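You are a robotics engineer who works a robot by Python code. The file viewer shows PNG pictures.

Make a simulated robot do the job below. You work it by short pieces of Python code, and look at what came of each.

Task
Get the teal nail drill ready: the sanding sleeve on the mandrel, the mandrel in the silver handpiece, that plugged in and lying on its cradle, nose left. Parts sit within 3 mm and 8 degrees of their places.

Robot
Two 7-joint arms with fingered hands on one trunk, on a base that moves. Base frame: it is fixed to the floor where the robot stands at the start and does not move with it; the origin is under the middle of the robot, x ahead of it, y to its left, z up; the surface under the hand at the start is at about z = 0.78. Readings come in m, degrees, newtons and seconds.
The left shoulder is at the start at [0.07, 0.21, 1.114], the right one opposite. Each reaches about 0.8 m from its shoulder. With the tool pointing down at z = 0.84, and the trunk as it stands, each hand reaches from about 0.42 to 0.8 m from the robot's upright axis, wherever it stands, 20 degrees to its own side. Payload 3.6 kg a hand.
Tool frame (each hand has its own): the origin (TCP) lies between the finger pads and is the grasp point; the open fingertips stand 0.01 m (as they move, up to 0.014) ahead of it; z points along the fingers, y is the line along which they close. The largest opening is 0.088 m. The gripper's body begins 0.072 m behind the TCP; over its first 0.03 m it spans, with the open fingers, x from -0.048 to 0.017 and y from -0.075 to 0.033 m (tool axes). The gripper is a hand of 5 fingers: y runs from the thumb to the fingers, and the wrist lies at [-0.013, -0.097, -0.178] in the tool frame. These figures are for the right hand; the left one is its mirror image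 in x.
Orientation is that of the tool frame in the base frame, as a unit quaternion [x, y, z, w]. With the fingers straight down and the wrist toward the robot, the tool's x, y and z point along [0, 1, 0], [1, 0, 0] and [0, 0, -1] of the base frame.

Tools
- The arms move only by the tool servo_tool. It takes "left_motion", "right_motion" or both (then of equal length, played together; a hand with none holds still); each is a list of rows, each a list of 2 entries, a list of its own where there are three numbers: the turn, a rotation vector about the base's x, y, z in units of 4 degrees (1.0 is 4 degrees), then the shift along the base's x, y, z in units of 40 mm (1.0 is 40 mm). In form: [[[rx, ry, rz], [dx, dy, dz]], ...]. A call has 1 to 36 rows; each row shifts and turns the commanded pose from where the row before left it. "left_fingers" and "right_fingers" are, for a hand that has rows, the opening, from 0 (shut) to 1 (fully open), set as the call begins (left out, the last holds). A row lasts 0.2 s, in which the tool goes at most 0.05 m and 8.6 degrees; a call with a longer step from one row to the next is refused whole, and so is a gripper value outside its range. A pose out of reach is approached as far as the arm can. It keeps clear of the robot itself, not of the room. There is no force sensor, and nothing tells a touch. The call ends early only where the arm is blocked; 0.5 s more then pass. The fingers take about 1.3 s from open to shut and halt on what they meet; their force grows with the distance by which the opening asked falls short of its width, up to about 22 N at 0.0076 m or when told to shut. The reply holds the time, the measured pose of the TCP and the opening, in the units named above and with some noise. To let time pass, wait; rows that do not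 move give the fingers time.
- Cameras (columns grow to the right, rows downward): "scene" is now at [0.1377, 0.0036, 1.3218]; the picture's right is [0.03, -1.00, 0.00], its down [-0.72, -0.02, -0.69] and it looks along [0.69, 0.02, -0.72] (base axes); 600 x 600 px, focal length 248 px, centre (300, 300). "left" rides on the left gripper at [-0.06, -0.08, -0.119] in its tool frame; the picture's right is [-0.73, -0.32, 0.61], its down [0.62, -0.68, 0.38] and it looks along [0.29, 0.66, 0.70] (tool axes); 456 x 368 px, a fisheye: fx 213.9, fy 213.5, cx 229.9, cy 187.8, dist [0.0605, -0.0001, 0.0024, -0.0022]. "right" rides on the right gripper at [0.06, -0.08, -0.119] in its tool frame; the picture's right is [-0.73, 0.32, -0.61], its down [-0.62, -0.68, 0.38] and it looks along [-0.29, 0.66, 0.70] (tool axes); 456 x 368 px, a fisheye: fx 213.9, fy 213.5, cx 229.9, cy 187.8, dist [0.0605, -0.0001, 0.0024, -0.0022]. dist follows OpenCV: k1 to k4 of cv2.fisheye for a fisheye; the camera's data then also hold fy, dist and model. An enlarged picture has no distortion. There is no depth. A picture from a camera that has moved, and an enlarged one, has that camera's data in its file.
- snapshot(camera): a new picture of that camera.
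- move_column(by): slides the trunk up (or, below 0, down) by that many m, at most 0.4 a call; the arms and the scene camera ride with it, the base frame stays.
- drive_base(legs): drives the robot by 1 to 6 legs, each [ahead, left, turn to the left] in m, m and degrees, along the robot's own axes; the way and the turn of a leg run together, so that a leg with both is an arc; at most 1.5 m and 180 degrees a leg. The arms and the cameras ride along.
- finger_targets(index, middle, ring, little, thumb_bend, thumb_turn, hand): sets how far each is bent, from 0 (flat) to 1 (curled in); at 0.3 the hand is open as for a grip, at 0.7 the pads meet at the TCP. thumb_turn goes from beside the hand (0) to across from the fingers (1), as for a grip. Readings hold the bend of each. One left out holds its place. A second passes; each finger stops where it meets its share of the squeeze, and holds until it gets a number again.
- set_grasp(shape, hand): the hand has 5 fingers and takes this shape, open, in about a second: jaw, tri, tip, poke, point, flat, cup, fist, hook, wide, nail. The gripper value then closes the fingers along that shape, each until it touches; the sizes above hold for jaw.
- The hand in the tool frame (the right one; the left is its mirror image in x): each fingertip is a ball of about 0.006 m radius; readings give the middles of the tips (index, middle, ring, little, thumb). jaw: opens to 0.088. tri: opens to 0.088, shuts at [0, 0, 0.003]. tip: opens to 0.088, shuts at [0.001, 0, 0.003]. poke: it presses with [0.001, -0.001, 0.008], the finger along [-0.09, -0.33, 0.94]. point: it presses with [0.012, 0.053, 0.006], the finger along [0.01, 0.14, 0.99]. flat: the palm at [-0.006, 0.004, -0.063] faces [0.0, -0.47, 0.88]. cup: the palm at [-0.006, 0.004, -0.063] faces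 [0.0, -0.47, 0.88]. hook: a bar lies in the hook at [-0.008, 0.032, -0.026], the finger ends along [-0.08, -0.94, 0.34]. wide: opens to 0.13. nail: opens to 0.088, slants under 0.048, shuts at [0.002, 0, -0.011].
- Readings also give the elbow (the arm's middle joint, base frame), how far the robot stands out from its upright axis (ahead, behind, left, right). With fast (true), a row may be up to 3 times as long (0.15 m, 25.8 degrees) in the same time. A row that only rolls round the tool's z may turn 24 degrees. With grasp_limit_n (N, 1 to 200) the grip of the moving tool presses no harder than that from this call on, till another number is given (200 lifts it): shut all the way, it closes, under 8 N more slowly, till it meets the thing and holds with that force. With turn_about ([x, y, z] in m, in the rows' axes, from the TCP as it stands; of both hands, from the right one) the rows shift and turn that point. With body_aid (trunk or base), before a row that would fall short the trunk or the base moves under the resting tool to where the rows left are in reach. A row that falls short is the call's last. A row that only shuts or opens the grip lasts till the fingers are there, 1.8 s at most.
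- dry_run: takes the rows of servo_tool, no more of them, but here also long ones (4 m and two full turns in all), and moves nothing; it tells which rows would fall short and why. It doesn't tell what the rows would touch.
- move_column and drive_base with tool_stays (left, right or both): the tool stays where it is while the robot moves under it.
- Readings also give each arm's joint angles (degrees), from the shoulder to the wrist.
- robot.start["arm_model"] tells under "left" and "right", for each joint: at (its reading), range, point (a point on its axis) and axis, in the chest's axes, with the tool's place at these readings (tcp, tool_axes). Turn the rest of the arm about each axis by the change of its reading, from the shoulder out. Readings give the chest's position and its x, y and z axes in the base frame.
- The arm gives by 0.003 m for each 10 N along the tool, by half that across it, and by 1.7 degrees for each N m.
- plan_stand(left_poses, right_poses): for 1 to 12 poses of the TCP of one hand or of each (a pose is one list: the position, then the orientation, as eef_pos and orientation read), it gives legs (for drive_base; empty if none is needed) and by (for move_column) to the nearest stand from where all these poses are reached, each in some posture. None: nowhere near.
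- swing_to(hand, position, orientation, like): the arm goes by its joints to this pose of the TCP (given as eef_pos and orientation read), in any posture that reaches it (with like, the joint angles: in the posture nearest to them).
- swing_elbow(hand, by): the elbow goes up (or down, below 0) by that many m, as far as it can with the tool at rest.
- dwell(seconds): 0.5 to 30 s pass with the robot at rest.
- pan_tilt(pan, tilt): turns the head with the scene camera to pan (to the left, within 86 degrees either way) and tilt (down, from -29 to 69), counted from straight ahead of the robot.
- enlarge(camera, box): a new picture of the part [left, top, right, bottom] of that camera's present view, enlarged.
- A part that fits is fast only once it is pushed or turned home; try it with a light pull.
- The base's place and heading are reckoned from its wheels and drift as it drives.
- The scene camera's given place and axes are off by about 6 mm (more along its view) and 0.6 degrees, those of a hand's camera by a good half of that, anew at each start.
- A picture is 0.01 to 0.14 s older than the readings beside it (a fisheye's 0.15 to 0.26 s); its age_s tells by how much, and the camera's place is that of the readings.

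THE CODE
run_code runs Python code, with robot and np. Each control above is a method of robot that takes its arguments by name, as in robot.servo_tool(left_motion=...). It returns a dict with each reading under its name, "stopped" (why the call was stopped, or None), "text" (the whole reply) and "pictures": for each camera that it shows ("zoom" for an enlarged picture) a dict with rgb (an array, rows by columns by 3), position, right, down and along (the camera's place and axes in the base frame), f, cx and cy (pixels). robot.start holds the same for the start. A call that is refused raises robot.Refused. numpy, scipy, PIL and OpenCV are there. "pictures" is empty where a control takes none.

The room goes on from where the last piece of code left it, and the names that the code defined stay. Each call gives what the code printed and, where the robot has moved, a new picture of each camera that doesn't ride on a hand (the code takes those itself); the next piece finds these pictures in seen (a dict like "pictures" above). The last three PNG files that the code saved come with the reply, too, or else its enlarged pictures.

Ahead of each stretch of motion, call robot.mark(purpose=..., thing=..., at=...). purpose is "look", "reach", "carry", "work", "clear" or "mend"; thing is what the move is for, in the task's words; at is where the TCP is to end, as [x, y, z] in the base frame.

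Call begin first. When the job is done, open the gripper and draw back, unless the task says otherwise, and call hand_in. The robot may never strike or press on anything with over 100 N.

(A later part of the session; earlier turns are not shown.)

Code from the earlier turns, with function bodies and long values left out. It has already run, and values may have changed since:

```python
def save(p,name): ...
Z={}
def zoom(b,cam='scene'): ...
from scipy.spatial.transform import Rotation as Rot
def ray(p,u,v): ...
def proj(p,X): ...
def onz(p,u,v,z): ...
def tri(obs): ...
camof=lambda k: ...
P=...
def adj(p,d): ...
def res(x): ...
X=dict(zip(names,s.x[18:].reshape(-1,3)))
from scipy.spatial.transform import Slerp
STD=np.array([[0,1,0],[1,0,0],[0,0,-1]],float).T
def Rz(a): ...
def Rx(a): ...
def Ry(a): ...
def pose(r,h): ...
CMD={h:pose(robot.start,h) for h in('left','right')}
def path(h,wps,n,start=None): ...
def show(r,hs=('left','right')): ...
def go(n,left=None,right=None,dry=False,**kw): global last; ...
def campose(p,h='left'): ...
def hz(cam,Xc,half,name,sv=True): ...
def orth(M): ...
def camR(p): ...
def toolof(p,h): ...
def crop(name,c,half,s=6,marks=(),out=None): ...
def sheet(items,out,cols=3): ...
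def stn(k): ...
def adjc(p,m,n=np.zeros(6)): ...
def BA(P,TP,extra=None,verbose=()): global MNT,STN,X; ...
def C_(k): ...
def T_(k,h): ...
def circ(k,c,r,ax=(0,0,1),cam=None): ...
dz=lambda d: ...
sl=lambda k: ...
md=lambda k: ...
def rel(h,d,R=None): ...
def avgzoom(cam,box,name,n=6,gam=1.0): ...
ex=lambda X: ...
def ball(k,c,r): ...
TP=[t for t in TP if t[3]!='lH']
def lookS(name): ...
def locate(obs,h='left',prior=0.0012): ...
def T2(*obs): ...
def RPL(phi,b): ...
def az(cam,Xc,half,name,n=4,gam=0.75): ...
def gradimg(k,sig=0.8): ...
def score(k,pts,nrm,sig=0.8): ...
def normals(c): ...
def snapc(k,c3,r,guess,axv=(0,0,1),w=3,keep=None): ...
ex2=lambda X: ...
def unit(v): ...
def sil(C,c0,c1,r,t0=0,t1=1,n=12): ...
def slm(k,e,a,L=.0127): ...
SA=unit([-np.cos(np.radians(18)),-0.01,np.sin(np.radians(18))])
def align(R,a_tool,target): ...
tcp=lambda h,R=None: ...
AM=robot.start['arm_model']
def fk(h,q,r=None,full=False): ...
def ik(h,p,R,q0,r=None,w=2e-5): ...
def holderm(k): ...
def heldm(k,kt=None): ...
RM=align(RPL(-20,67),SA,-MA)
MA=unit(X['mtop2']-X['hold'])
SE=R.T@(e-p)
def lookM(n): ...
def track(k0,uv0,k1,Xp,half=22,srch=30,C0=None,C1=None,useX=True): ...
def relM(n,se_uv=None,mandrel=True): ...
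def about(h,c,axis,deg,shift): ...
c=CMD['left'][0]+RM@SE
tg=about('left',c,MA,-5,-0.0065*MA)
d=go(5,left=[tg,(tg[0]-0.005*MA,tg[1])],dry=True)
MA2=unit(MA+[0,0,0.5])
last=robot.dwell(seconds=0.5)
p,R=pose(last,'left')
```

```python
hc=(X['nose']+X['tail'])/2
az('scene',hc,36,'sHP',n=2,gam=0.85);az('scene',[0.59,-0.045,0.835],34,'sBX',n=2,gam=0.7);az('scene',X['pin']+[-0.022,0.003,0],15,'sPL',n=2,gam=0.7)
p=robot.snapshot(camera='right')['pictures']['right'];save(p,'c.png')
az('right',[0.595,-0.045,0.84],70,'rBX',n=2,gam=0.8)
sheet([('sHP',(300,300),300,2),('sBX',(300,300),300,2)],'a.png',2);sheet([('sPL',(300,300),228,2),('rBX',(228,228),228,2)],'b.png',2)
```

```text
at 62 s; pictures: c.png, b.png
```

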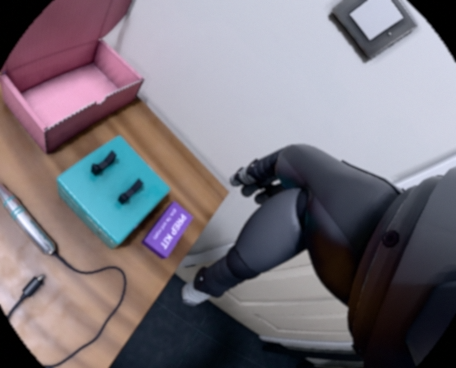

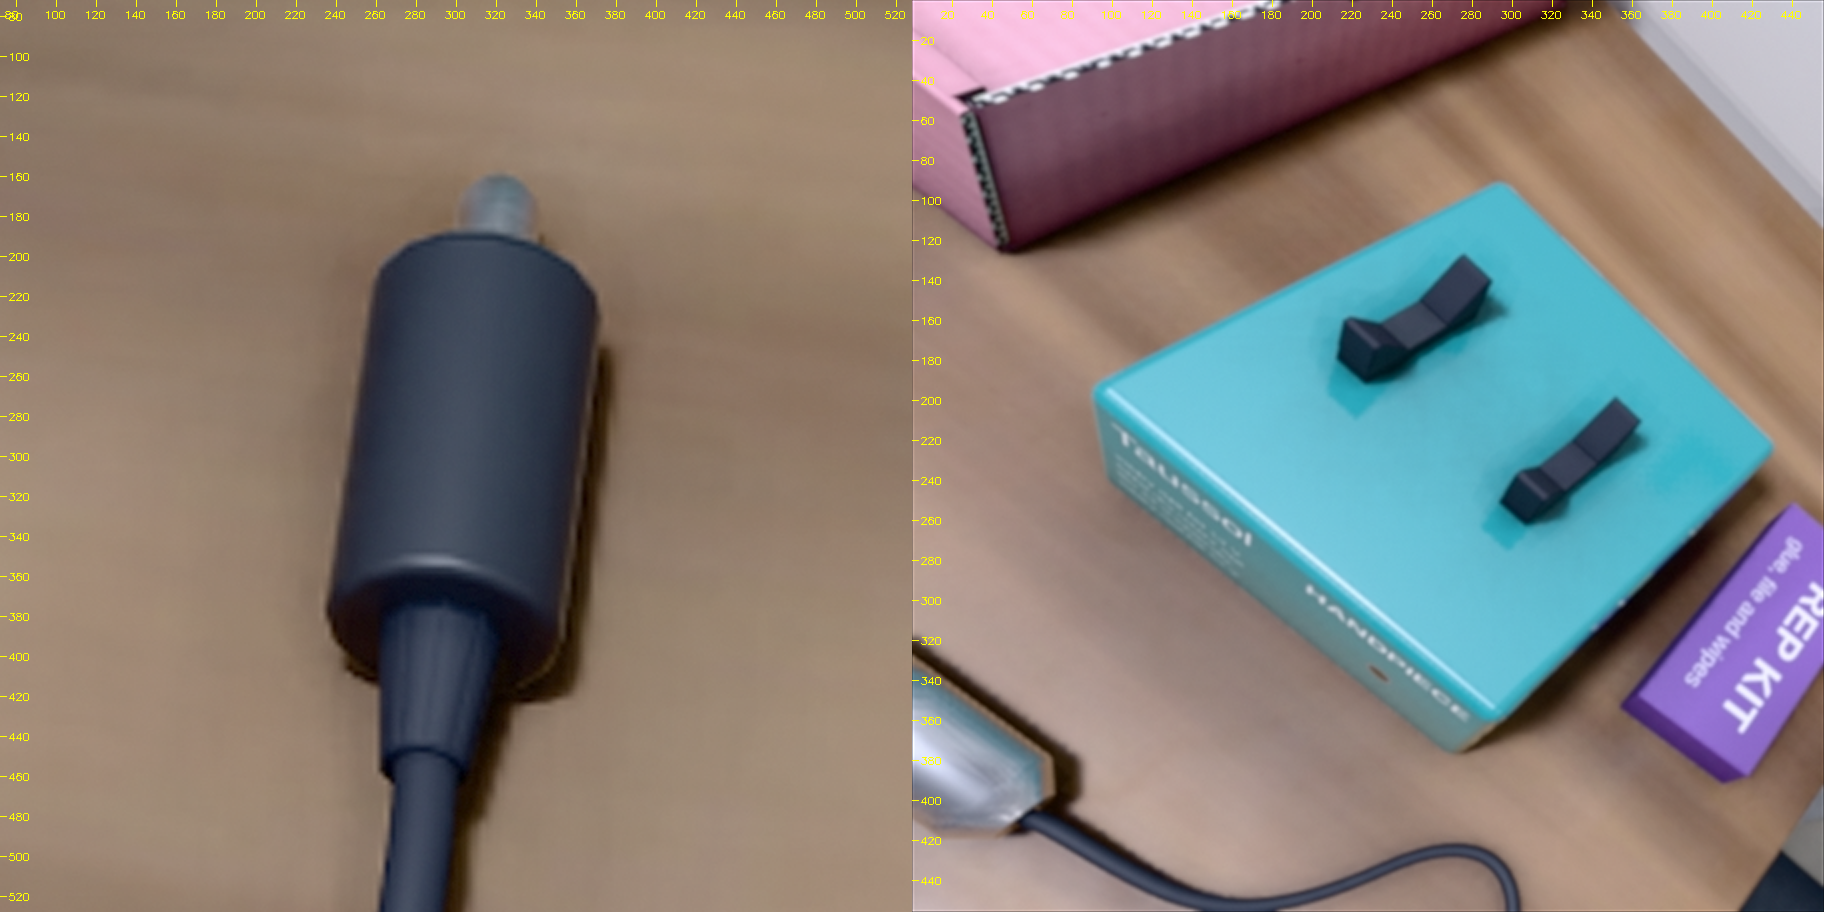

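View /workdir/runs/start0/a.png

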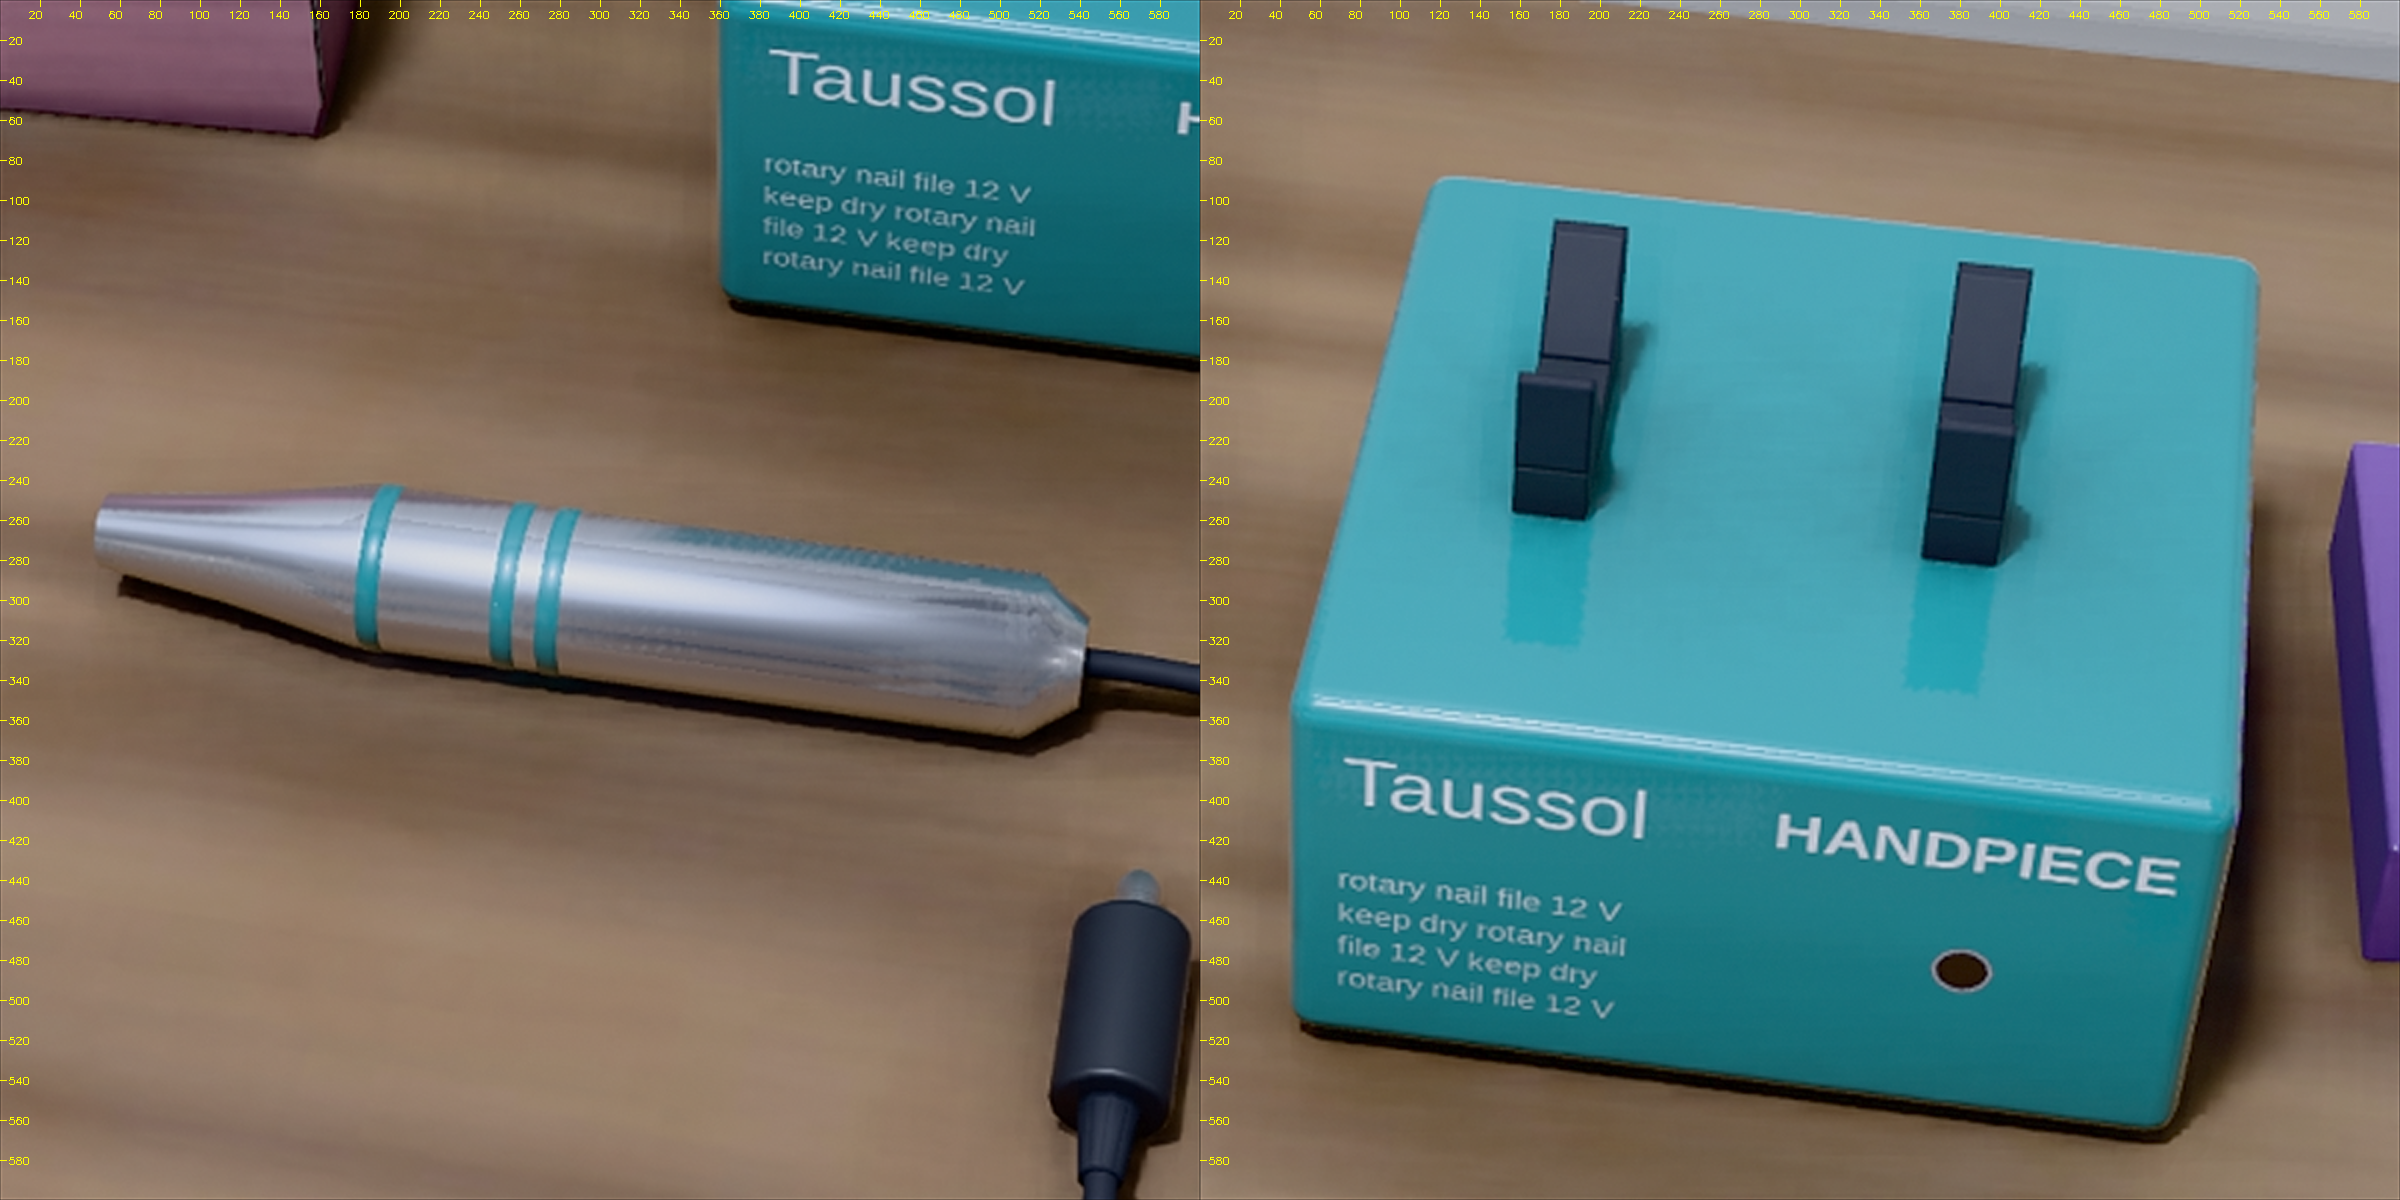

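```python
for n,a,b in[('cL_b1',(177,110),(276,127)),('cL_b2',(214,113.5),(289,140)),('cR_b1',(379.5,131),(352,199)),('cR_b2',(416.5,134.5),(364,211)),('socket',(381,485.5),(233.5,337))]:
    P[n]+=[('sBX',*a,1),('rBX',*b,1)]
P['cL_f2']+=[('sBX',198,189)];P['cR_f2']+=[('sBX',407,212)]
P['cLfloor']=[('sBX',206,180),('rBX',267,162)];P['cRfloor']=[('sBX',406,202),('rBX',342,229)]
P['nose']=[('e',89.5,257),('sHP',51,265),('l4',21,309),('r3',151,63)];P['tail']=[('e',526,320),('sHP',542,331),('r3',373,209)]
import io,contextlib
with contextlib.redirect_stdout(io.StringIO()) as f_:BA(P,TP,extra=ex2)
print(f_.getvalue()[:200])
for n in['nose','tail','socket','cL_b1','cL_b2','cR_b1','cR_b2','cL_f2','cR_f2','cLfloor','cRfloor','pin','relief','pl1','pk_fr_bot']:print(n,X[n],[np.round(proj(C_(o[0]),X[n])-o[1:3],1).tolist() for o in P[n]])
d=X['nose']-X['tail'];print(np.linalg.norm(d),np.degrees(np.arctan2(d[1],d[0])))
C=C_('sHP');print('dia',np.linalg.norm(ray(C,400,270)[1]-ray(C,390,351)[1])*np.linalg.norm(hc-C['position']))
for q_ in[(190,283),(257,291),(279,294),(516,327)]:print((X['nose']-onz(C,*q_,.791))@unit(d),end=' ')
```

```text
cost 53.702515786287464 525
scene [ 1.  -5.6 -1. ] [-0.3   0.25 -0.36]
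left [-2.4 -3.5  0.3] [ 0.34 -0.27  0.38]
right [ 1.3 -0.8  0.4] [-0.1   0.12 -0.1 ]
left [0.3468 0.201  1.2012] [0.5 0.2 0.3] [ 
nose [0.5022 0.1004 0.793 ] [[-0.5, -0.7], [0.4, 0.3], [1.5, 1.4], [0.2, -0.9]]
tail [ 0.4878 -0.0302  0.7894] [[-1.3, -1.0], [1.3, 0.8], [-0.3, 0.0]]
socket [ 0.5458 -0.0662  0.8095] [[0.4, 0.9], [0.4, 0.6], [0.2, 0.2], [-0.0, -0.2], [-0.1, -0.5]]
cL_b1 [ 0.6325 -0.0112  0.8628] [[-0.1, -0.5], [-0.7, -0.2], [0.2, 0.3], [0.1, 0.1], [-0.4, 0.0]]
cL_b2 [ 0.6304 -0.021   0.8635] [[-0.1, 0.3], [-0.2, 0.2], [0.2, 0.8], [-0.3, -0.3], [0.2, 0.5]]
cR_b1 [ 0.6253 -0.065   0.8629] [[-0.2, -0.5], [-0.4, -0.2], [-0.1, 0.6], [0.4, 0.2], [-0.4, -0.8]]
cR_b2 [ 0.6235 -0.0745  0.8634] [[-0.1, 0.3], [0.6, 0.1], [-0.8, -1.1], [0.2, 0.1], [0.3, -0.5]]
cL_f2 [ 0.596  -0.0165  0.8644] [[0.8, -0.0], [0.1, 0.3], [-0.4, -0.1]]
cR_f2 [ 0.5888 -0.0694  0.8643] [[0.1, -0.6], [0.2, -0.0], [-0.2, 0.3]]
cLfloor [ 0.619  -0.0195  0.8501] [[-0.3, -0.1], [0.2, 0.6]]
cRfloor [ 0.6129 -0.0725  0.8493] [[-0.5, -0.2], [0.6, 1.2]]
pin [ 0.4563 -0.0364  0.7864] [[-0.0, 0.4], [1.0, -0.6], [-0.4, -3.6]]
relief [ 0.4104 -0.0301  0.7884] [[0.0, 0.2], [-0.8, -1.1], [-0.2, 0.8]]
pl1 [0.6632 0.358  0.7835] [[-1.8, 0.4], [-0.2, 0.9], [0.3, -0.9], [0.7, 2.0], [0.5, 0.4]]
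pk_fr_bot [0.5942 0.0816 0.7805] [[-0.2, -0.6], [0.2, 1.2], [1.1, 1.5]]
0.13142527448168456 83.70058805123803
dia 0.021439964301536874
0.03722897611904523 0.05529039203635803 0.06121935409951588 0.12422307247517184
at 62 s; pictures: none, as the robot has not moved
```

```python
HD=83.0;un=np.array([np.cos(np.radians(HD)),np.sin(np.radians(HD)),0])
RR=Rz(HD-90)@STD
HG=np.array([0.5028,0.1004,0])-0.074*un;HG[2]=0.7925;print(HG)
NOSE=np.array([0.525,0.070,0.875])
def RLJ(roll,hd=HD):return align(Rz(hd-90)@Ry(-roll)@Rx(-18)@STD,SA,-np.array([np.cos(np.radians(hd)),np.sin(np.radians(hd)),0]))
TIP=SE+0.0268*SA
CMD['right']=(np.array(last['right_eef_pos']),STD.copy())
def iktrace(h,wps,n,q0):
    p,R=CMD[h];q=np.array(q0,float);out=[]
    for rot,sh in path(h,wps,n):
        p=p+np.array(sh)*0.04;R=Rot.from_rotvec(np.radians(np.array(rot)*4)).as_matrix()@R
        q,e=ik(h,p,R,q);out.append((q,e,p,R))
    return out
for roll in(50,62,72):
    R=RLJ(roll);pw=NOSE+0.03*un-R@TIP
    sl_=Slerp([0,1],Rot.from_matrix([CMD['left'][1],R]))
    WL=[(np.array([0.64,0.325,0.885]),sl_(0.15).as_matrix()),(np.array([0.52,0.29,0.895]),sl_(0.6).as_matrix()),(np.array([0.505,0.20,0.885]),sl_(0.9).as_matrix()),(pw,R)]
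    tr=iktrace('left',WL+[(pw-0.05*un,R)],24,last['left_joint angles'])
    print(roll,pw,[t[0].round(0) for t in tr[5::6]],max(t[1] for t in tr),fk('left',tr[-1][0],full=True)[2][3])
    go(24,left=WL+[(pw-0.05*un,R)],dry=True)
WR=[(HG+[0.01,-0.03,0.11],RR),(HG+[0,0,0.045],RR),(HG,RR),(HG+[0,0,0.03],RR),(NOSE-0.074*un,RR)]
tr=iktrace('right',WR,24,last['right_joint angles']);print([t[0].round(0) for t in tr[5::3]],max(t[1] for t in tr))
go(24,right=WR,dry=True)
```

```text
[0.4938 0.027  0.7925]
50 [0.5394 0.131  0.8708] [array([  58.,   65.,  -52.,   76.,  151.,  -53., -134.]), array([  -4.,   78.,    1.,  112.,  164.,  -22., -114.]), array([ 15.,  76., -27., 134., 164.,  22., -90.]), array([ 58.,  54., -74., 131., 164.,  53., -84.])] 2.9256142995500365e-05 [0.2459 0.4419 0.8926]
every row is in reach
left fingertips at the last pose, as now bent (base frame): [[0.528, 0.082, 0.882], [0.502, 0.107, 0.897], [0.501, 0.122, 0.896], [0.501, 0.133, 0.896], [0.518, 0.085, 0.871]]
62 [0.5402 0.1309 0.8723] [array([  56.,   65.,  -51.,   75.,  153.,  -55., -138.]), array([  -3.,   70.,    2.,  110.,  164.,  -27., -121.]), array([  -2.,   57.,   -8.,  131.,  164.,   12., -109.]), array([  16.,   33.,  -32.,  129.,  159.,   33., -118.])] 1.1608646753636169e-05 [0.1679 0.3648 0.7457]
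every row is in reach
left fingertips at the last pose, as now bent (base frame): [[0.526, 0.082, 0.882], [0.498, 0.107, 0.891], [0.497, 0.122, 0.889], [0.498, 0.133, 0.889], [0.519, 0.085, 0.869]]
72 [0.5405 0.1308 0.8737] [array([  55.,   64.,  -49.,   73.,  155.,  -57., -141.]), array([  -2.,   64.,    3.,  107.,  164.,  -33., -126.]), array([  -5.,   43.,   -3.,  128.,  163.,    0., -120.]), array([   7.,   21.,  -22.,  124.,  155.,   15., -128.])] 9.30773247643356e-06 [0.1311 0.3093 0.7083]
every row is in reach
left fingertips at the last pose, as now bent (base frame): [[0.525, 0.082, 0.882], [0.495, 0.108, 0.885], [0.495, 0.123, 0.883], [0.495, 0.134, 0.882], [0.52, 0.085, 0.868]]
[array([121.,  31., -99., 104.,  81., -81.,  77.]), array([ 119.,   24., -102.,  106.,   78.,  -81.,   88.]), array([ 116.,   18., -104.,  107.,   75.,  -81.,   98.]), array([ 111.,   13., -108.,  107.,   68.,  -79.,  105.]), array([ 108.,   12., -110.,  107.,   65.,  -78.,  107.]), array([ 112.,   15., -107.,  107.,   70.,  -79.,  102.]), array([ 114.,   19., -106.,  105.,   72.,  -79.,   96.])] 8.369195934645203e-07
every row is in reach
right fingertips at the last pose, as now bent (base frame): [[0.564, -0.005, 0.872], [0.563, -0.019, 0.871], [0.562, -0.033, 0.874], [0.558, -0.045, 0.89], [0.465, 0.002, 0.873]]
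at 62 s; pictures: scene
```

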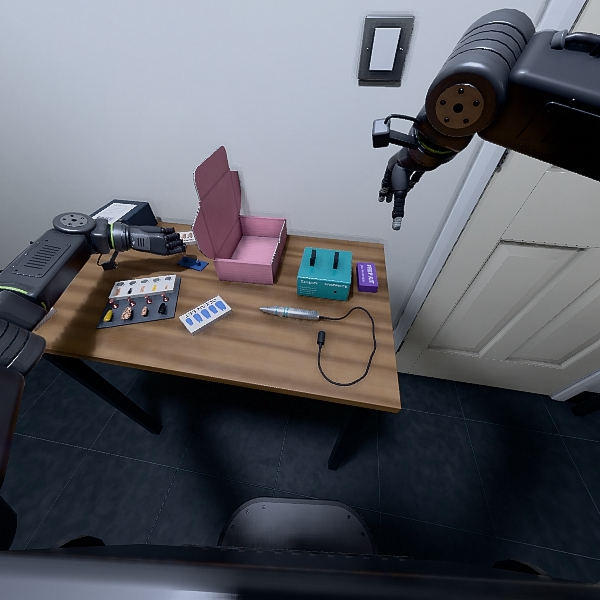

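```python
rr=dict(last);rr['chest position']=np.array(last['chest position'])+[0,0,0.12]
def scan(h,p,R,r):
    out=[]
    rng=np.random.default_rng(0);lo,hi=np.array(AM[h]['range']).T
    for i in range(40):
        q0=rng.uniform(lo,hi);q0[:4]=[rng.uniform(0,130),rng.uniform(0,90),rng.uniform(-120,0),100]
        q,e=ik(h,p,R,q0,r)
        if e<5e-4:out.append((fk(h,q,r,full=True)[2][3],q))
    out.sort(key=lambda t:t[0][2]);prev=-1
    for el,q in out:
        if el[2]-prev>0.03 or True and abs(q[4]-pq[4])>100:print('  elbow',el.round(2),q.round(0));prev=el[2];pq=q
for roll in(20,40,55):
    R=RLJ(roll);print('left roll',roll);scan('left',NOSE-R@TIP,R,rr)
for roll in(0,50):
    R=Rz(HD-90)@Ry(-roll)@STD;print('right roll',roll);scan('right',NOSE-0.074*un,R,rr)
```

```text
left roll 20
  elbow [0.16 0.18 0.82] [ 11.  -6.  -1. 121.  16. -76.   0.]
  elbow [0.19 0.36 0.88] [ 22.  33. -30. 121.  22. -61.  43.]
  elbow [0.2  0.39 0.9 ] [  27.   39.  -38.  121. -158.   58. -129.]
  elbow [0.22 0.42 0.95] [ 39.  48. -54. 121.  21. -54.  65.]
  elbow [0.23 0.43 0.97] [  43.   50.  -59.  121. -160.   53. -110.]
  elbow [0.23 0.43 0.97] [ 44.  50. -60. 121.  20. -52.  70.]
  elbow [0.23 0.43 0.97] [  45.   50.  -61.  121. -160.   52. -109.]
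  elbow [0.24 0.43 0.98] [ 47.  51. -63. 121.  19. -52.  73.]
  elbow [0.25 0.44 1.01] [ 57.  53. -76. 121.  18. -49.  82.]
  elbow [0.26 0.44 1.03] [  65.   54.  -85.  121. -164.   48.  -92.]
  elbow [0.26 0.44 1.03] [ 65.  54. -85. 121.  16. -48.  88.]
  elbow [0.26 0.44 1.03] [  65.   54.  -85.  121. -164.   48.  -92.]
  elbow [0.26 0.44 1.03] [ 65.  54. -86. 121.  16. -48.  88.]
  elbow [0.27 0.44 1.07] [  80.   53. -103.  121.   12.  -46.  100.]
  elbow [0.28 0.43 1.1 ] [  90.   51. -115.  121.    9.  -44.  110.]
left roll 40
  elbow [0.1  0.21 0.81] [  0.   1.  -4. 121.  24. -45.  -5.]
  elbow [0.11 0.26 0.81] [   1.   10.  -10.  121. -161.   42. -172.]
  elbow [0.11 0.09 0.83] [  2. -23.  11. 121.  29. -57. -34.]
  elbow [0.15 0.38 0.87] [ 12.  36. -32. 121.  -2. -37.  54.]
  elbow [0.18 0.42 0.91] [ 24.  46. -48. 121. -13. -39.  77.]
  elbow [0.19 0.43 0.93] [ 29.  49. -55. 121. 164.  40. -96.]
  elbow [0.19 0.43 0.93] [ 30.  50. -56. 121. -17. -40.  85.]
  elbow [0.21 0.43 0.95] [ 36.  52. -64. 121. 161.  42. -88.]
  elbow [0.22 0.44 0.97] [ 44.  54. -73. 121. -22. -44.  99.]
  elbow [0.23 0.44 0.99] [ 52.  55. -82. 121. 156.  45. -75.]
  elbow [0.23 0.44 0.99] [ 52.  55. -82. 121. -24. -46. 106.]
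  elbow [0.23 0.44 1.  ] [ 54.  55. -84. 121. 156.  46. -73.]
  elbow [0.24 0.44 1.  ] [ 56.  55. -87. 121. -25. -47. 108.]
  elbow [0.24 0.44 1.01] [ 59.  55. -91. 121. 154.  47. -69.]
  elbow [0.24 0.44 1.01] [ 60.  55. -91. 121. -26. -48. 112.]
  elbow [0.26 0.44 1.05] [  73.   54. -107.  121.  -28.  -51.  121.]
  elbow [0.27 0.44 1.06] [  78.   52. -114.  121.  152.   53.  -55.]
  elbow [0.32 0.38 1.15] [ 104.   37. -147.  121.  151.   65.  -29.]
left roll 55
  elbow [0.08 0.23 0.81] [ -4.   4.  -6. 117.  40. -22. -23.]
  elbow [0.09 0.28 0.81] [  -2.   15.  -14.  117. -163.   16. -172.]
  elbow [0.09 0.3  0.82] [ -1.  18. -17. 117.   7. -16.  21.]
  elbow [0.1  0.33 0.83] [   1.   25.  -23.  117.  164.   16. -131.]
  elbow [0.11 0.34 0.84] [  3.  28. -26. 117. -25. -18.  61.]
  elbow [0.14 0.39 0.88] [ 12.  40. -41. 117. -47. -27.  94.]
  elbow [0.17 0.42 0.91] [ 22.  47. -54. 117. 128.  35. -73.]
  elbow [0.19 0.43 0.93] [ 31.  50. -65. 117. -54. -40. 113.]
  elbow [0.2  0.43 0.94] [ 33.  51. -68. 117. 126.  41. -65.]
  elbow [0.21 0.43 0.95] [ 39.  52. -75. 117. -54. -45. 118.]
  elbow [0.21 0.44 0.96] [ 41.  53. -78. 117. 126.  46. -60.]
  elbow [0.21 0.44 0.96] [ 42.  53. -78. 117. -54. -46. 120.]
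  elbow [0.22 0.44 0.96] [ 42.  53. -79. 117. 126.  47. -60.]
  elbow [0.22 0.44 0.97] [ 47.  53. -85. 117. -54. -49. 123.]
  elbow [0.25 0.44 1.01] [  61.   53. -102.  117.  -53.  -56.  129.]
  elbow [0.26 0.43 1.02] [  67.   51. -109.  117.  128.   59.  -48.]
right roll 0
  elbow [ 0.37 -0.28  1.12] [  93.   19. -104.  105. -128.   81.  -79.]
  elbow [ 0.37 -0.28  1.12] [  93.   19. -104.  105.   52.  -81.  101.]
  elbow [ 0.37 -0.28  1.13] [  96.   18. -107.  105. -127.   79.  -78.]
  elbow [ 0.37 -0.28  1.15] [  99.   17. -111.  105.   55.  -76.  104.]
  elbow [ 0.35 -0.23  1.23] [ 116.    7. -131.  105. -114.   58.  -65.]
  elbow [ 0.33 -0.18  1.27] [ 126.   -3. -143.  105. -108.   44.  -58.]
right roll 50
  elbow [ 0.14 -0.2   0.81] [ 10.   2. -48. 111. -62. -63.  59.]
  elbow [ 0.14 -0.21  0.81] [  10.    3.  -48.  111.  118.   64. -121.]
  elbow [ 0.15 -0.21  0.82] [ 12.   4. -50. 111. -61. -66.  60.]
  elbow [ 0.22 -0.26  0.85] [ 27.  14. -65. 111. -52. -81.  71.]
  elbow [ 0.22 -0.26  0.85] [  27.   14.  -65.  111.  128.   81. -109.]
at 62 s; pictures: none, as the robot has not moved
```

```python
RJ=RLJ(55);pw=NOSE+0.05*un-RJ@TIP
q0=np.array(last['left_joint angles'])
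HP=np.array([[0,0,0],[-0.034,0,0.002],[0,-0.04,-0.005],[0,0.04,-0.025],[0.043,0.03,-0.03],[0.048,0,-0.07],[0.04,0.035,-0.075],[-0.02,0.035,-0.07],[-0.075,-0.08,-0.119],[-0.075,-0.10,-0.14],[0.013,-0.097,-0.178],[0.055,-0.064,-0.134]])
def boxd(Q,lo,hi):return np.linalg.norm(np.maximum(np.maximum(np.array(lo)-Q,Q-np.array(hi)),0),axis=1).min()
for seed in([42,53,-79,113,126,46,-60],[60,55,-100,113,128,55,-50]):
    q1,e=ik('left',pw,RJ,np.array(seed,float),rr);print(q1.round(1),e,fk('left',q1,rr,full=True)[2][3])
    for t in np.linspace(0,1,11):
        p,R,pts=fk('left',q0+(q1-q0)*t,rr,full=True);Q=p+HP@R.T
        print(p.round(3),'min z',Q[:,2].min().round(3),'lid',round(boxd(Q,[0.565,0.2,0.7],[0.85,0.232,1.035]),3),'elbow',pts[3].round(2))
```

```text
[ 41.5  59.7 -77.3 115.3 120.2  41.4 -50.1] 4.674650661979576e-06 [0.1939 0.46   0.9832]
[0.679 0.324 0.961] min z 0.928 lid 0.065 elbow [0.29 0.41 1.05]
[0.688 0.313 0.935] min z 0.904 lid 0.05 elbow [0.28 0.42 1.04]
[0.691 0.3   0.912] min z 0.883 lid 0.033 elbow [0.27 0.42 1.03]
[0.689 0.285 0.892] min z 0.864 lid 0.016 elbow [0.27 0.43 1.02]
[0.683 0.266 0.875] min z 0.849 lid 0.0 elbow [0.26 0.43 1.01]
[0.67  0.246 0.862] min z 0.839 lid 0.0 elbow [0.25 0.44 1.01]
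[0.653 0.224 0.854] min z 0.833 lid 0.0 elbow [0.24 0.44 1.  ]
[0.631 0.202 0.85 ] min z 0.829 lid 0.0 elbow [0.23 0.45 0.99]
[0.605 0.181 0.852] min z 0.826 lid 0.0 elbow [0.22 0.45 0.99]
[0.575 0.163 0.859] min z 0.83 lid 0.0 elbow [0.2  0.46 0.99]
[0.542 0.151 0.871] min z 0.841 lid 0.012 elbow [0.19 0.46 0.98]
[  60.5   59.9 -100.3  115.3  121.1   50.   -43. ] 3.5028918624410584e-06 [0.2233 0.4605 1.0207]
[0.679 0.324 0.961] min z 0.928 lid 0.065 elbow [0.29 0.41 1.05]
[0.692 0.313 0.94 ] min z 0.91 lid 0.049 elbow [0.28 0.42 1.04]
[0.698 0.299 0.922] min z 0.892 lid 0.031 elbow [0.28 0.42 1.04]
[0.699 0.283 0.904] min z 0.876 lid 0.013 elbow [0.27 0.43 1.04]
[0.694 0.264 0.889] min z 0.862 lid 0.0 elbow [0.27 0.43 1.03]
[0.682 0.242 0.876] min z 0.852 lid 0.0 elbow [0.26 0.44 1.03]
[0.664 0.22  0.866] min z 0.845 lid 0.0 elbow [0.25 0.44 1.03]
[0.641 0.198 0.86 ] min z 0.84 lid 0.0 elbow [0.25 0.45 1.03]
[0.612 0.178 0.858] min z 0.833 lid 0.0 elbow [0.24 0.45 1.02]
[0.578 0.161 0.862] min z 0.834 lid 0.0 elbow [0.23 0.46 1.02]
[0.542 0.151 0.871] min z 0.841 lid 0.012 elbow [0.22 0.46 1.02]
at 62 s; pictures: none, as the robot has not moved
```

```python
robot.mark(purpose='carry',thing='mandrel with the sanding sleeve',at=[0.52,0.135,0.872])
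last=r=robot.move_column(by=0.115);print(r['left_eef_pos'],r['right_eef_pos'],r['chest position'],r['left_finger_gap'])
CMD['left']=(np.array(r['left_eef_pos']),CMD['left'][1]);CMD['right']=(np.array(r['right_eef_pos']),STD.copy())
robot.mark(purpose='reach',thing='silver handpiece',at=HG.tolist())
last=r=robot.set_grasp(shape='tri',hand='right')
NOSE=np.array([0.510,0.062,0.875]);pw=NOSE+0.04*un-RJ@TIP
WL=[(np.array([0.51,0.28,0.94]),CMD['left'][1])]
WR=[(HG+[0.015,-0.04,0.15],RR),(HG+[0,0,0.05],RR)]
tr=iktrace('left',WL,14,last['left_joint angles']);print(tr[-1][0],tr[-1][1],fk('left',tr[-1][0],full=True)[2][3])
q0=tr[-1][0];q1,e=ik('left',pw,RJ,np.array([50,58,-88,115,121,45,-47.]));print(q1)
for t in np.linspace(0,1,9):
    p,R,pts=fk('left',q0+(q1-q0)*t,full=True);Q=p+HP@R.T
    print(p.round(3),'min z',Q[:,2].min().round(3),'lid',round(boxd(Q,[0.565,0.2,0.7],[0.85,0.232,1.035]),3),'elbow',pts[3].round(2))
go(14,left=WL,right=WR,dry=True)
```

```text
[0.6818, 0.3244, 0.9521] [0.5557, -0.142, 1.1176] [0.0033, 0.0009, 1.1091] 0.0025
[  41.442    81.4913  -52.1876  104.1169  153.0053  -43.1826 -158.2591] 9.545969429017683e-07 [0.1287 0.5106 1.07  ]
[ 49.5959  59.1815 -88.4626 119.14   123.1147  48.7066 -51.8539]
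[0.51 0.28 0.94] min z 0.908 lid 0.073 elbow [0.13 0.51 1.07]
[0.524 0.267 0.91 ] min z 0.88 lid 0.053 elbow [0.14 0.51 1.06]
[0.533 0.251 0.886] min z 0.859 lid 0.031 elbow [0.15 0.5  1.05]
[0.54  0.233 0.868] min z 0.844 lid 0.017 elbow [0.16 0.5  1.04]
[0.543 0.214 0.856] min z 0.836 lid 0.008 elbow [0.17 0.49 1.03]
[0.544 0.193 0.851] min z 0.831 lid 0.005 elbow [0.18 0.48 1.02]
[0.541 0.172 0.852] min z 0.827 lid 0.008 elbow [0.19 0.48 1.01]
[0.535 0.151 0.859] min z 0.831 lid 0.019 elbow [0.2  0.47 1.  ]
[0.526 0.133 0.871] min z 0.841 lid 0.033 elbow [0.21 0.46 0.99]
every row is in reach
left fingertips at the last pose, as now bent (base frame): [[0.497, 0.281, 0.942], [0.473, 0.299, 0.967], [0.474, 0.301, 0.982], [0.475, 0.302, 0.993], [0.503, 0.294, 0.944]]
right fingertips at the last pose, as now bent (base frame): [[0.541, 0.028, 0.842], [0.54, 0.014, 0.841], [0.483, 0.007, 0.888], [0.479, -0.003, 0.891], [0.441, 0.033, 0.843]]
at 65 s; pictures: scene
```

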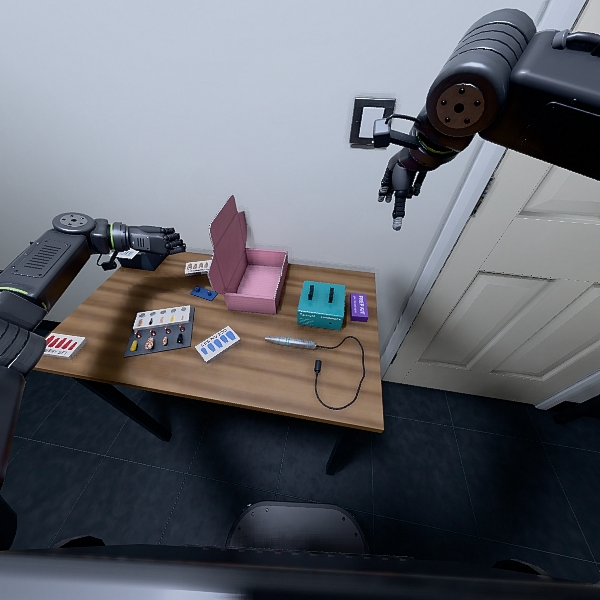

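```python
WL=[(np.array([0.465,0.25,0.95]),CMD['left'][1])]
d=go(14,left=WL,right=WR,dry=True);assert 'every row' in d['text']
r=go(14,left=WL,right=WR,right_fingers=0.5)
print(r['left_elbow'],r['right_fingertips'])
def hpm(k,nose,u):
    C=C_(k);return [circ(k,nose,.0054,u),circ(k,nose-.0372*u,.0108,u),circ(k,nose-.0553*u,.0108,u),circ(k,nose-.0612*u,.0108,u),circ(k,nose-.1242*u,.0108,u),circ(k,nose-.132*u,.0056,u)]
az('right',hc,100,'rA',n=2,gam=0.85);az('right',X['nose'],35,'rA2',n=2,gam=0.85)
N0=np.array([0.5028,0.1004,0.7912])
sheet([('rA',(228,228),228,2,hpm('rA',N0,un)),('rA2',(228,228),228,2,hpm('rA2',N0,un))],'a.png',2);save(Z['rA']['full'],'b.png')
```

```text
every row is in reach
left fingertips at the last pose, as now bent (base frame): [[0.452, 0.251, 0.952], [0.428, 0.27, 0.977], [0.429, 0.271, 0.992], [0.429, 0.272, 1.003], [0.458, 0.264, 0.954]]
right fingertips at the last pose, as now bent (base frame): [[0.541, 0.028, 0.842], [0.54, 0.014, 0.841], [0.483, 0.007, 0.888], [0.479, -0.003, 0.891], [0.441, 0.033, 0.843]]
t 69.4 stopped None
left [0.4648 0.2493 0.9512] err mm [-0.2 -0.7  1.2] deg [-0.02 -0.13 -0.05] gap 0.0025 q [28.8, 89.7, -43.2, 118.7, 158.0, -33.8, -160.7]
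right [0.4898 0.0277 0.8441] err mm [-4.   0.7  1.6] deg [ 0.09  0.08 -0.13] gap 0.0443 q [105.0, 7.1, -121.9, 105.8, 58.5, -69.7, 117.4]
[0.0995, 0.52, 1.1012] [[0.0063, 0.028, 0.0047], [-0.0077, 0.0274, 0.0029], [-0.0208, -0.0054, -0.0462], [-0.0311, -0.0064, -0.0521], [0.0, -0.0293, 0.0022]]
at 69 s; pictures: scene, a.png, b.png
```

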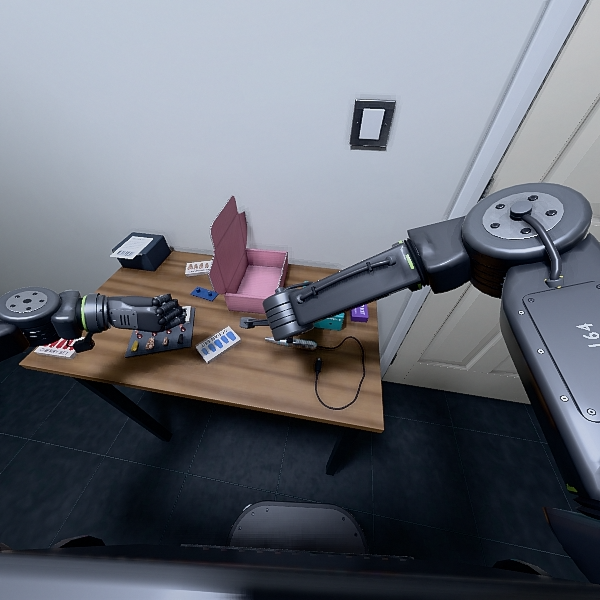

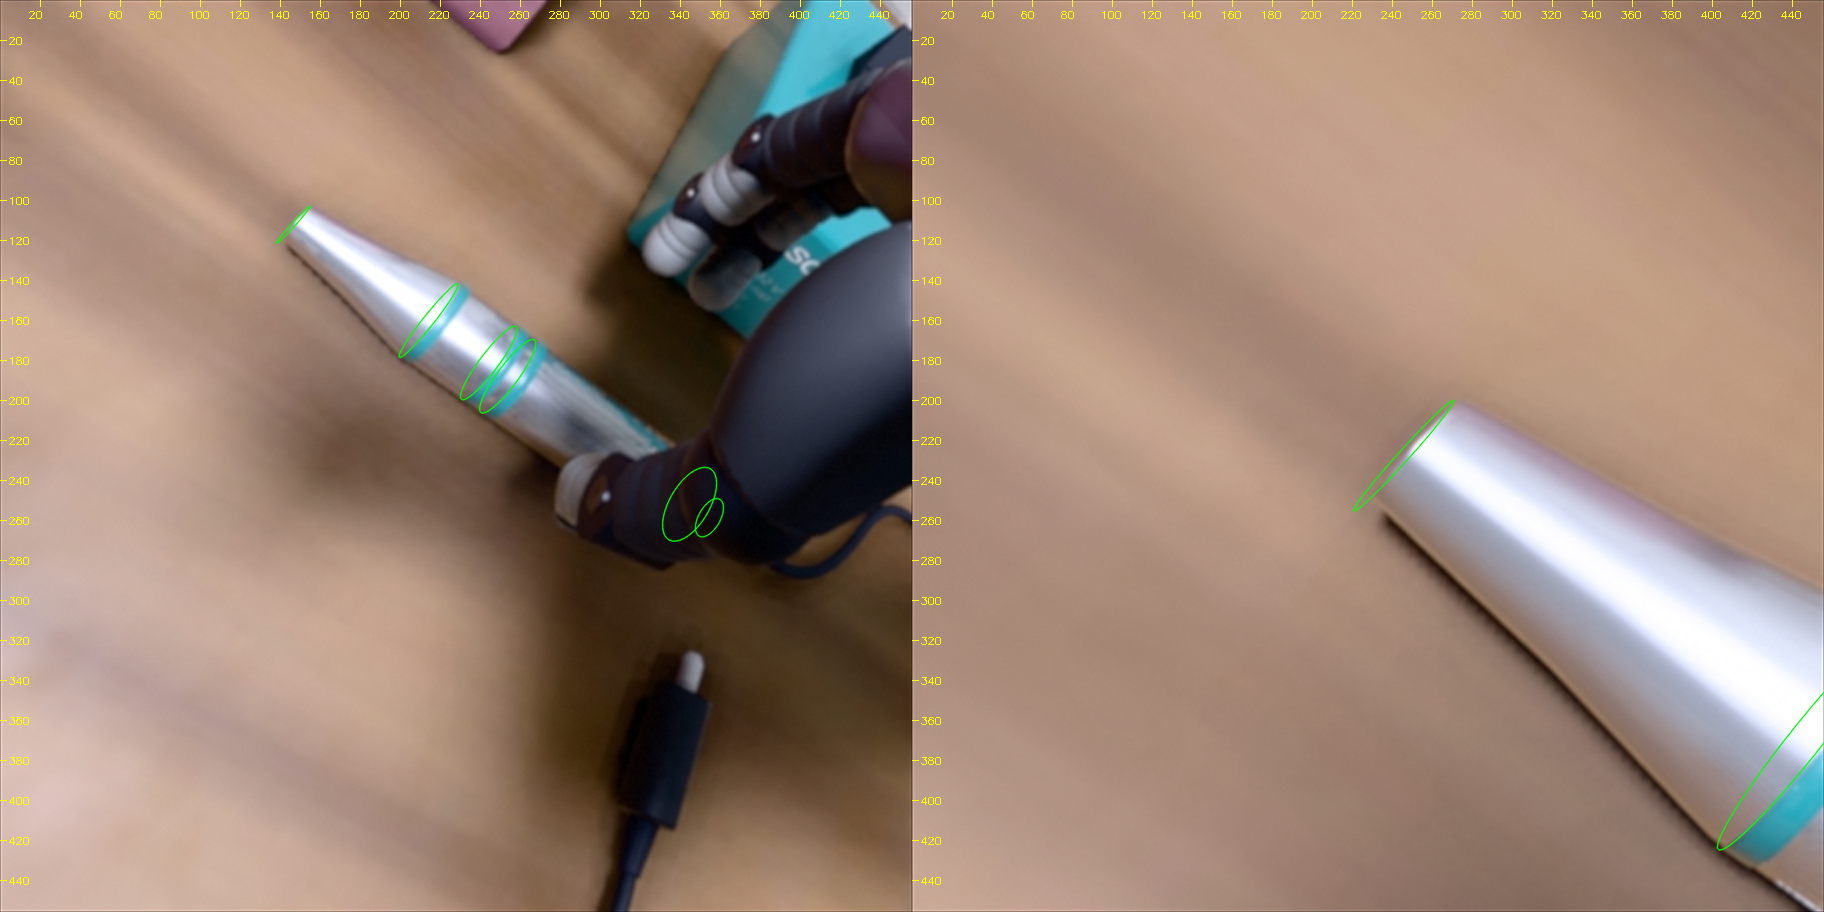

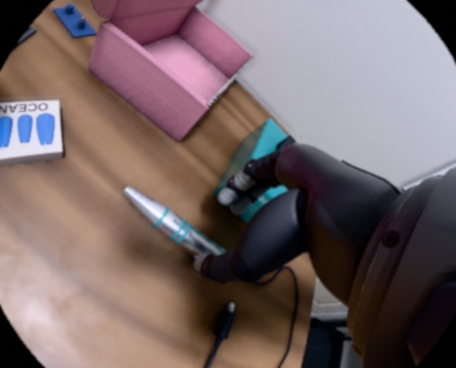

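```python
p,R=T_('rA','right');print(p)
tp=np.array(last['right_fingertips'])
az('right',p+R@[0,0.027,0.003],28,'rA3',n=2,gam=0.6);az('scene',[0.475,0.027,0.82],26,'sA3',n=2,gam=0.6)
sheet([('rA3',(228,228),228,2,[ball('rA3',p+R@tp[i],0.0056) for i in(0,1)]),('sA3',(300,300),228,2,[ball('sA3',p+R@tp[i],0.006) for i in(0,1,4)]+hpm('sA3',N0,un))],'a.png',2)
```

```text
[0.4915 0.0279 0.8442]
at 69 s; pictures: a.png
```

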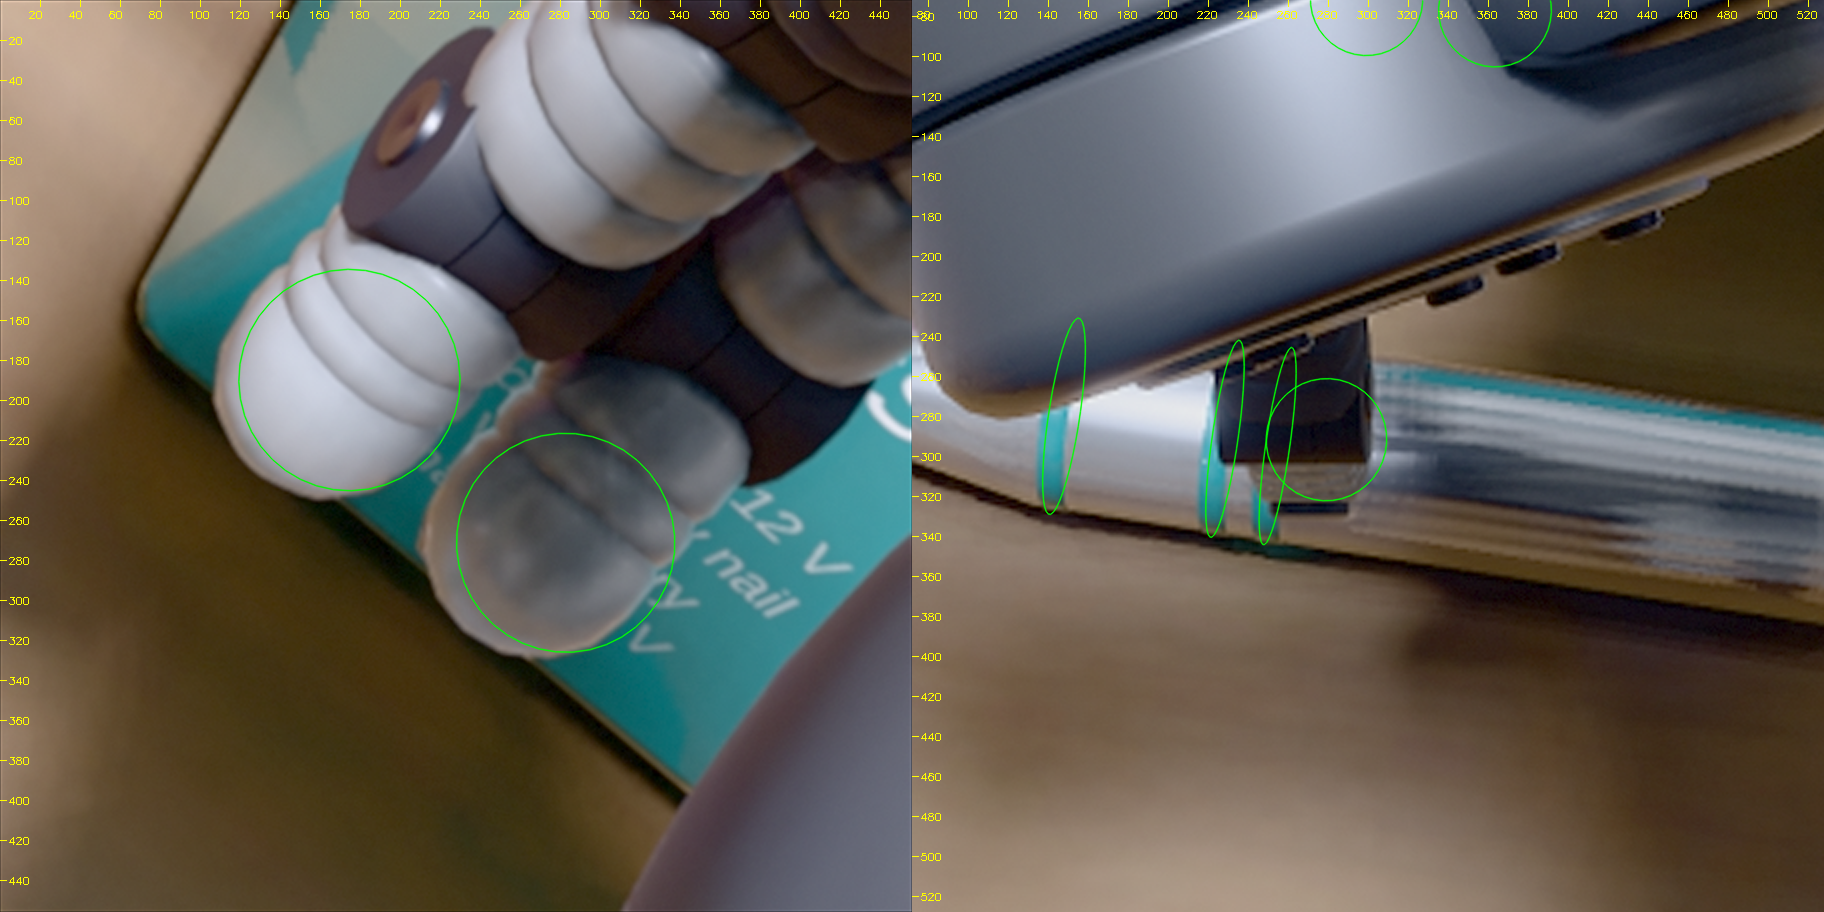

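```python
CMD['right']=(np.array([0.4920,0.0285,0.8440]),RR)
r=go(5,right=[(HG,RR)]);print(r['right_fingertips'])
r=go(1,right=[(HG,RR)],right_fingers=0.0,grasp_limit_n=16);print(r['right_fingertips'])
last=robot.dwell(seconds=0.5);print(last['right_fingertips'],last['right_finger_gap'])
az('right',hc+[0,0.02,0],100,'rB',n=2,gam=0.7);az('left',hc,60,'lHB',n=2,gam=0.7)
sheet([('rB',(228,228),228,2,hpm('rB',N0,un)),('lHB',(228,228),228,2)],'a.png',2)
```

```text
t 70.8 stopped None
right [0.4903 0.0227 0.7936] err mm [-3.5 -4.3  1.1] deg [ 0.17  0.15 -0.13] gap 0.0443 q [98.3, 6.0, -125.0, 102.5, 51.7, -68.3, 120.1]
[[0.0063, 0.028, 0.0047], [-0.0077, 0.0274, 0.0029], [-0.0208, -0.0054, -0.0462], [-0.0311, -0.0064, -0.0521], [0.0, -0.0293, 0.0022]]
t 72.9 stopped None
right [0.4903 0.0226 0.7935] err mm [-3.5 -4.4  1. ] deg [ 0.17  0.15 -0.13] gap 0.0169 q [98.3, 6.1, -125.0, 102.5, 51.7, -68.3, 120.2]
[[0.0063, 0.0133, 0.0031], [-0.0083, 0.0132, 0.0033], [-0.0205, -0.0057, -0.0505], [-0.0304, -0.0078, -0.0556], [0.0005, -0.016, 0.0017]]
[[0.0063, 0.0133, 0.0031], [-0.0083, 0.0132, 0.0033], [-0.0196, -0.0056, -0.0537], [-0.0302, -0.0067, -0.0583], [0.0005, -0.016, 0.0017]] 0.0169
at 73 s; pictures: scene, a.png
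```

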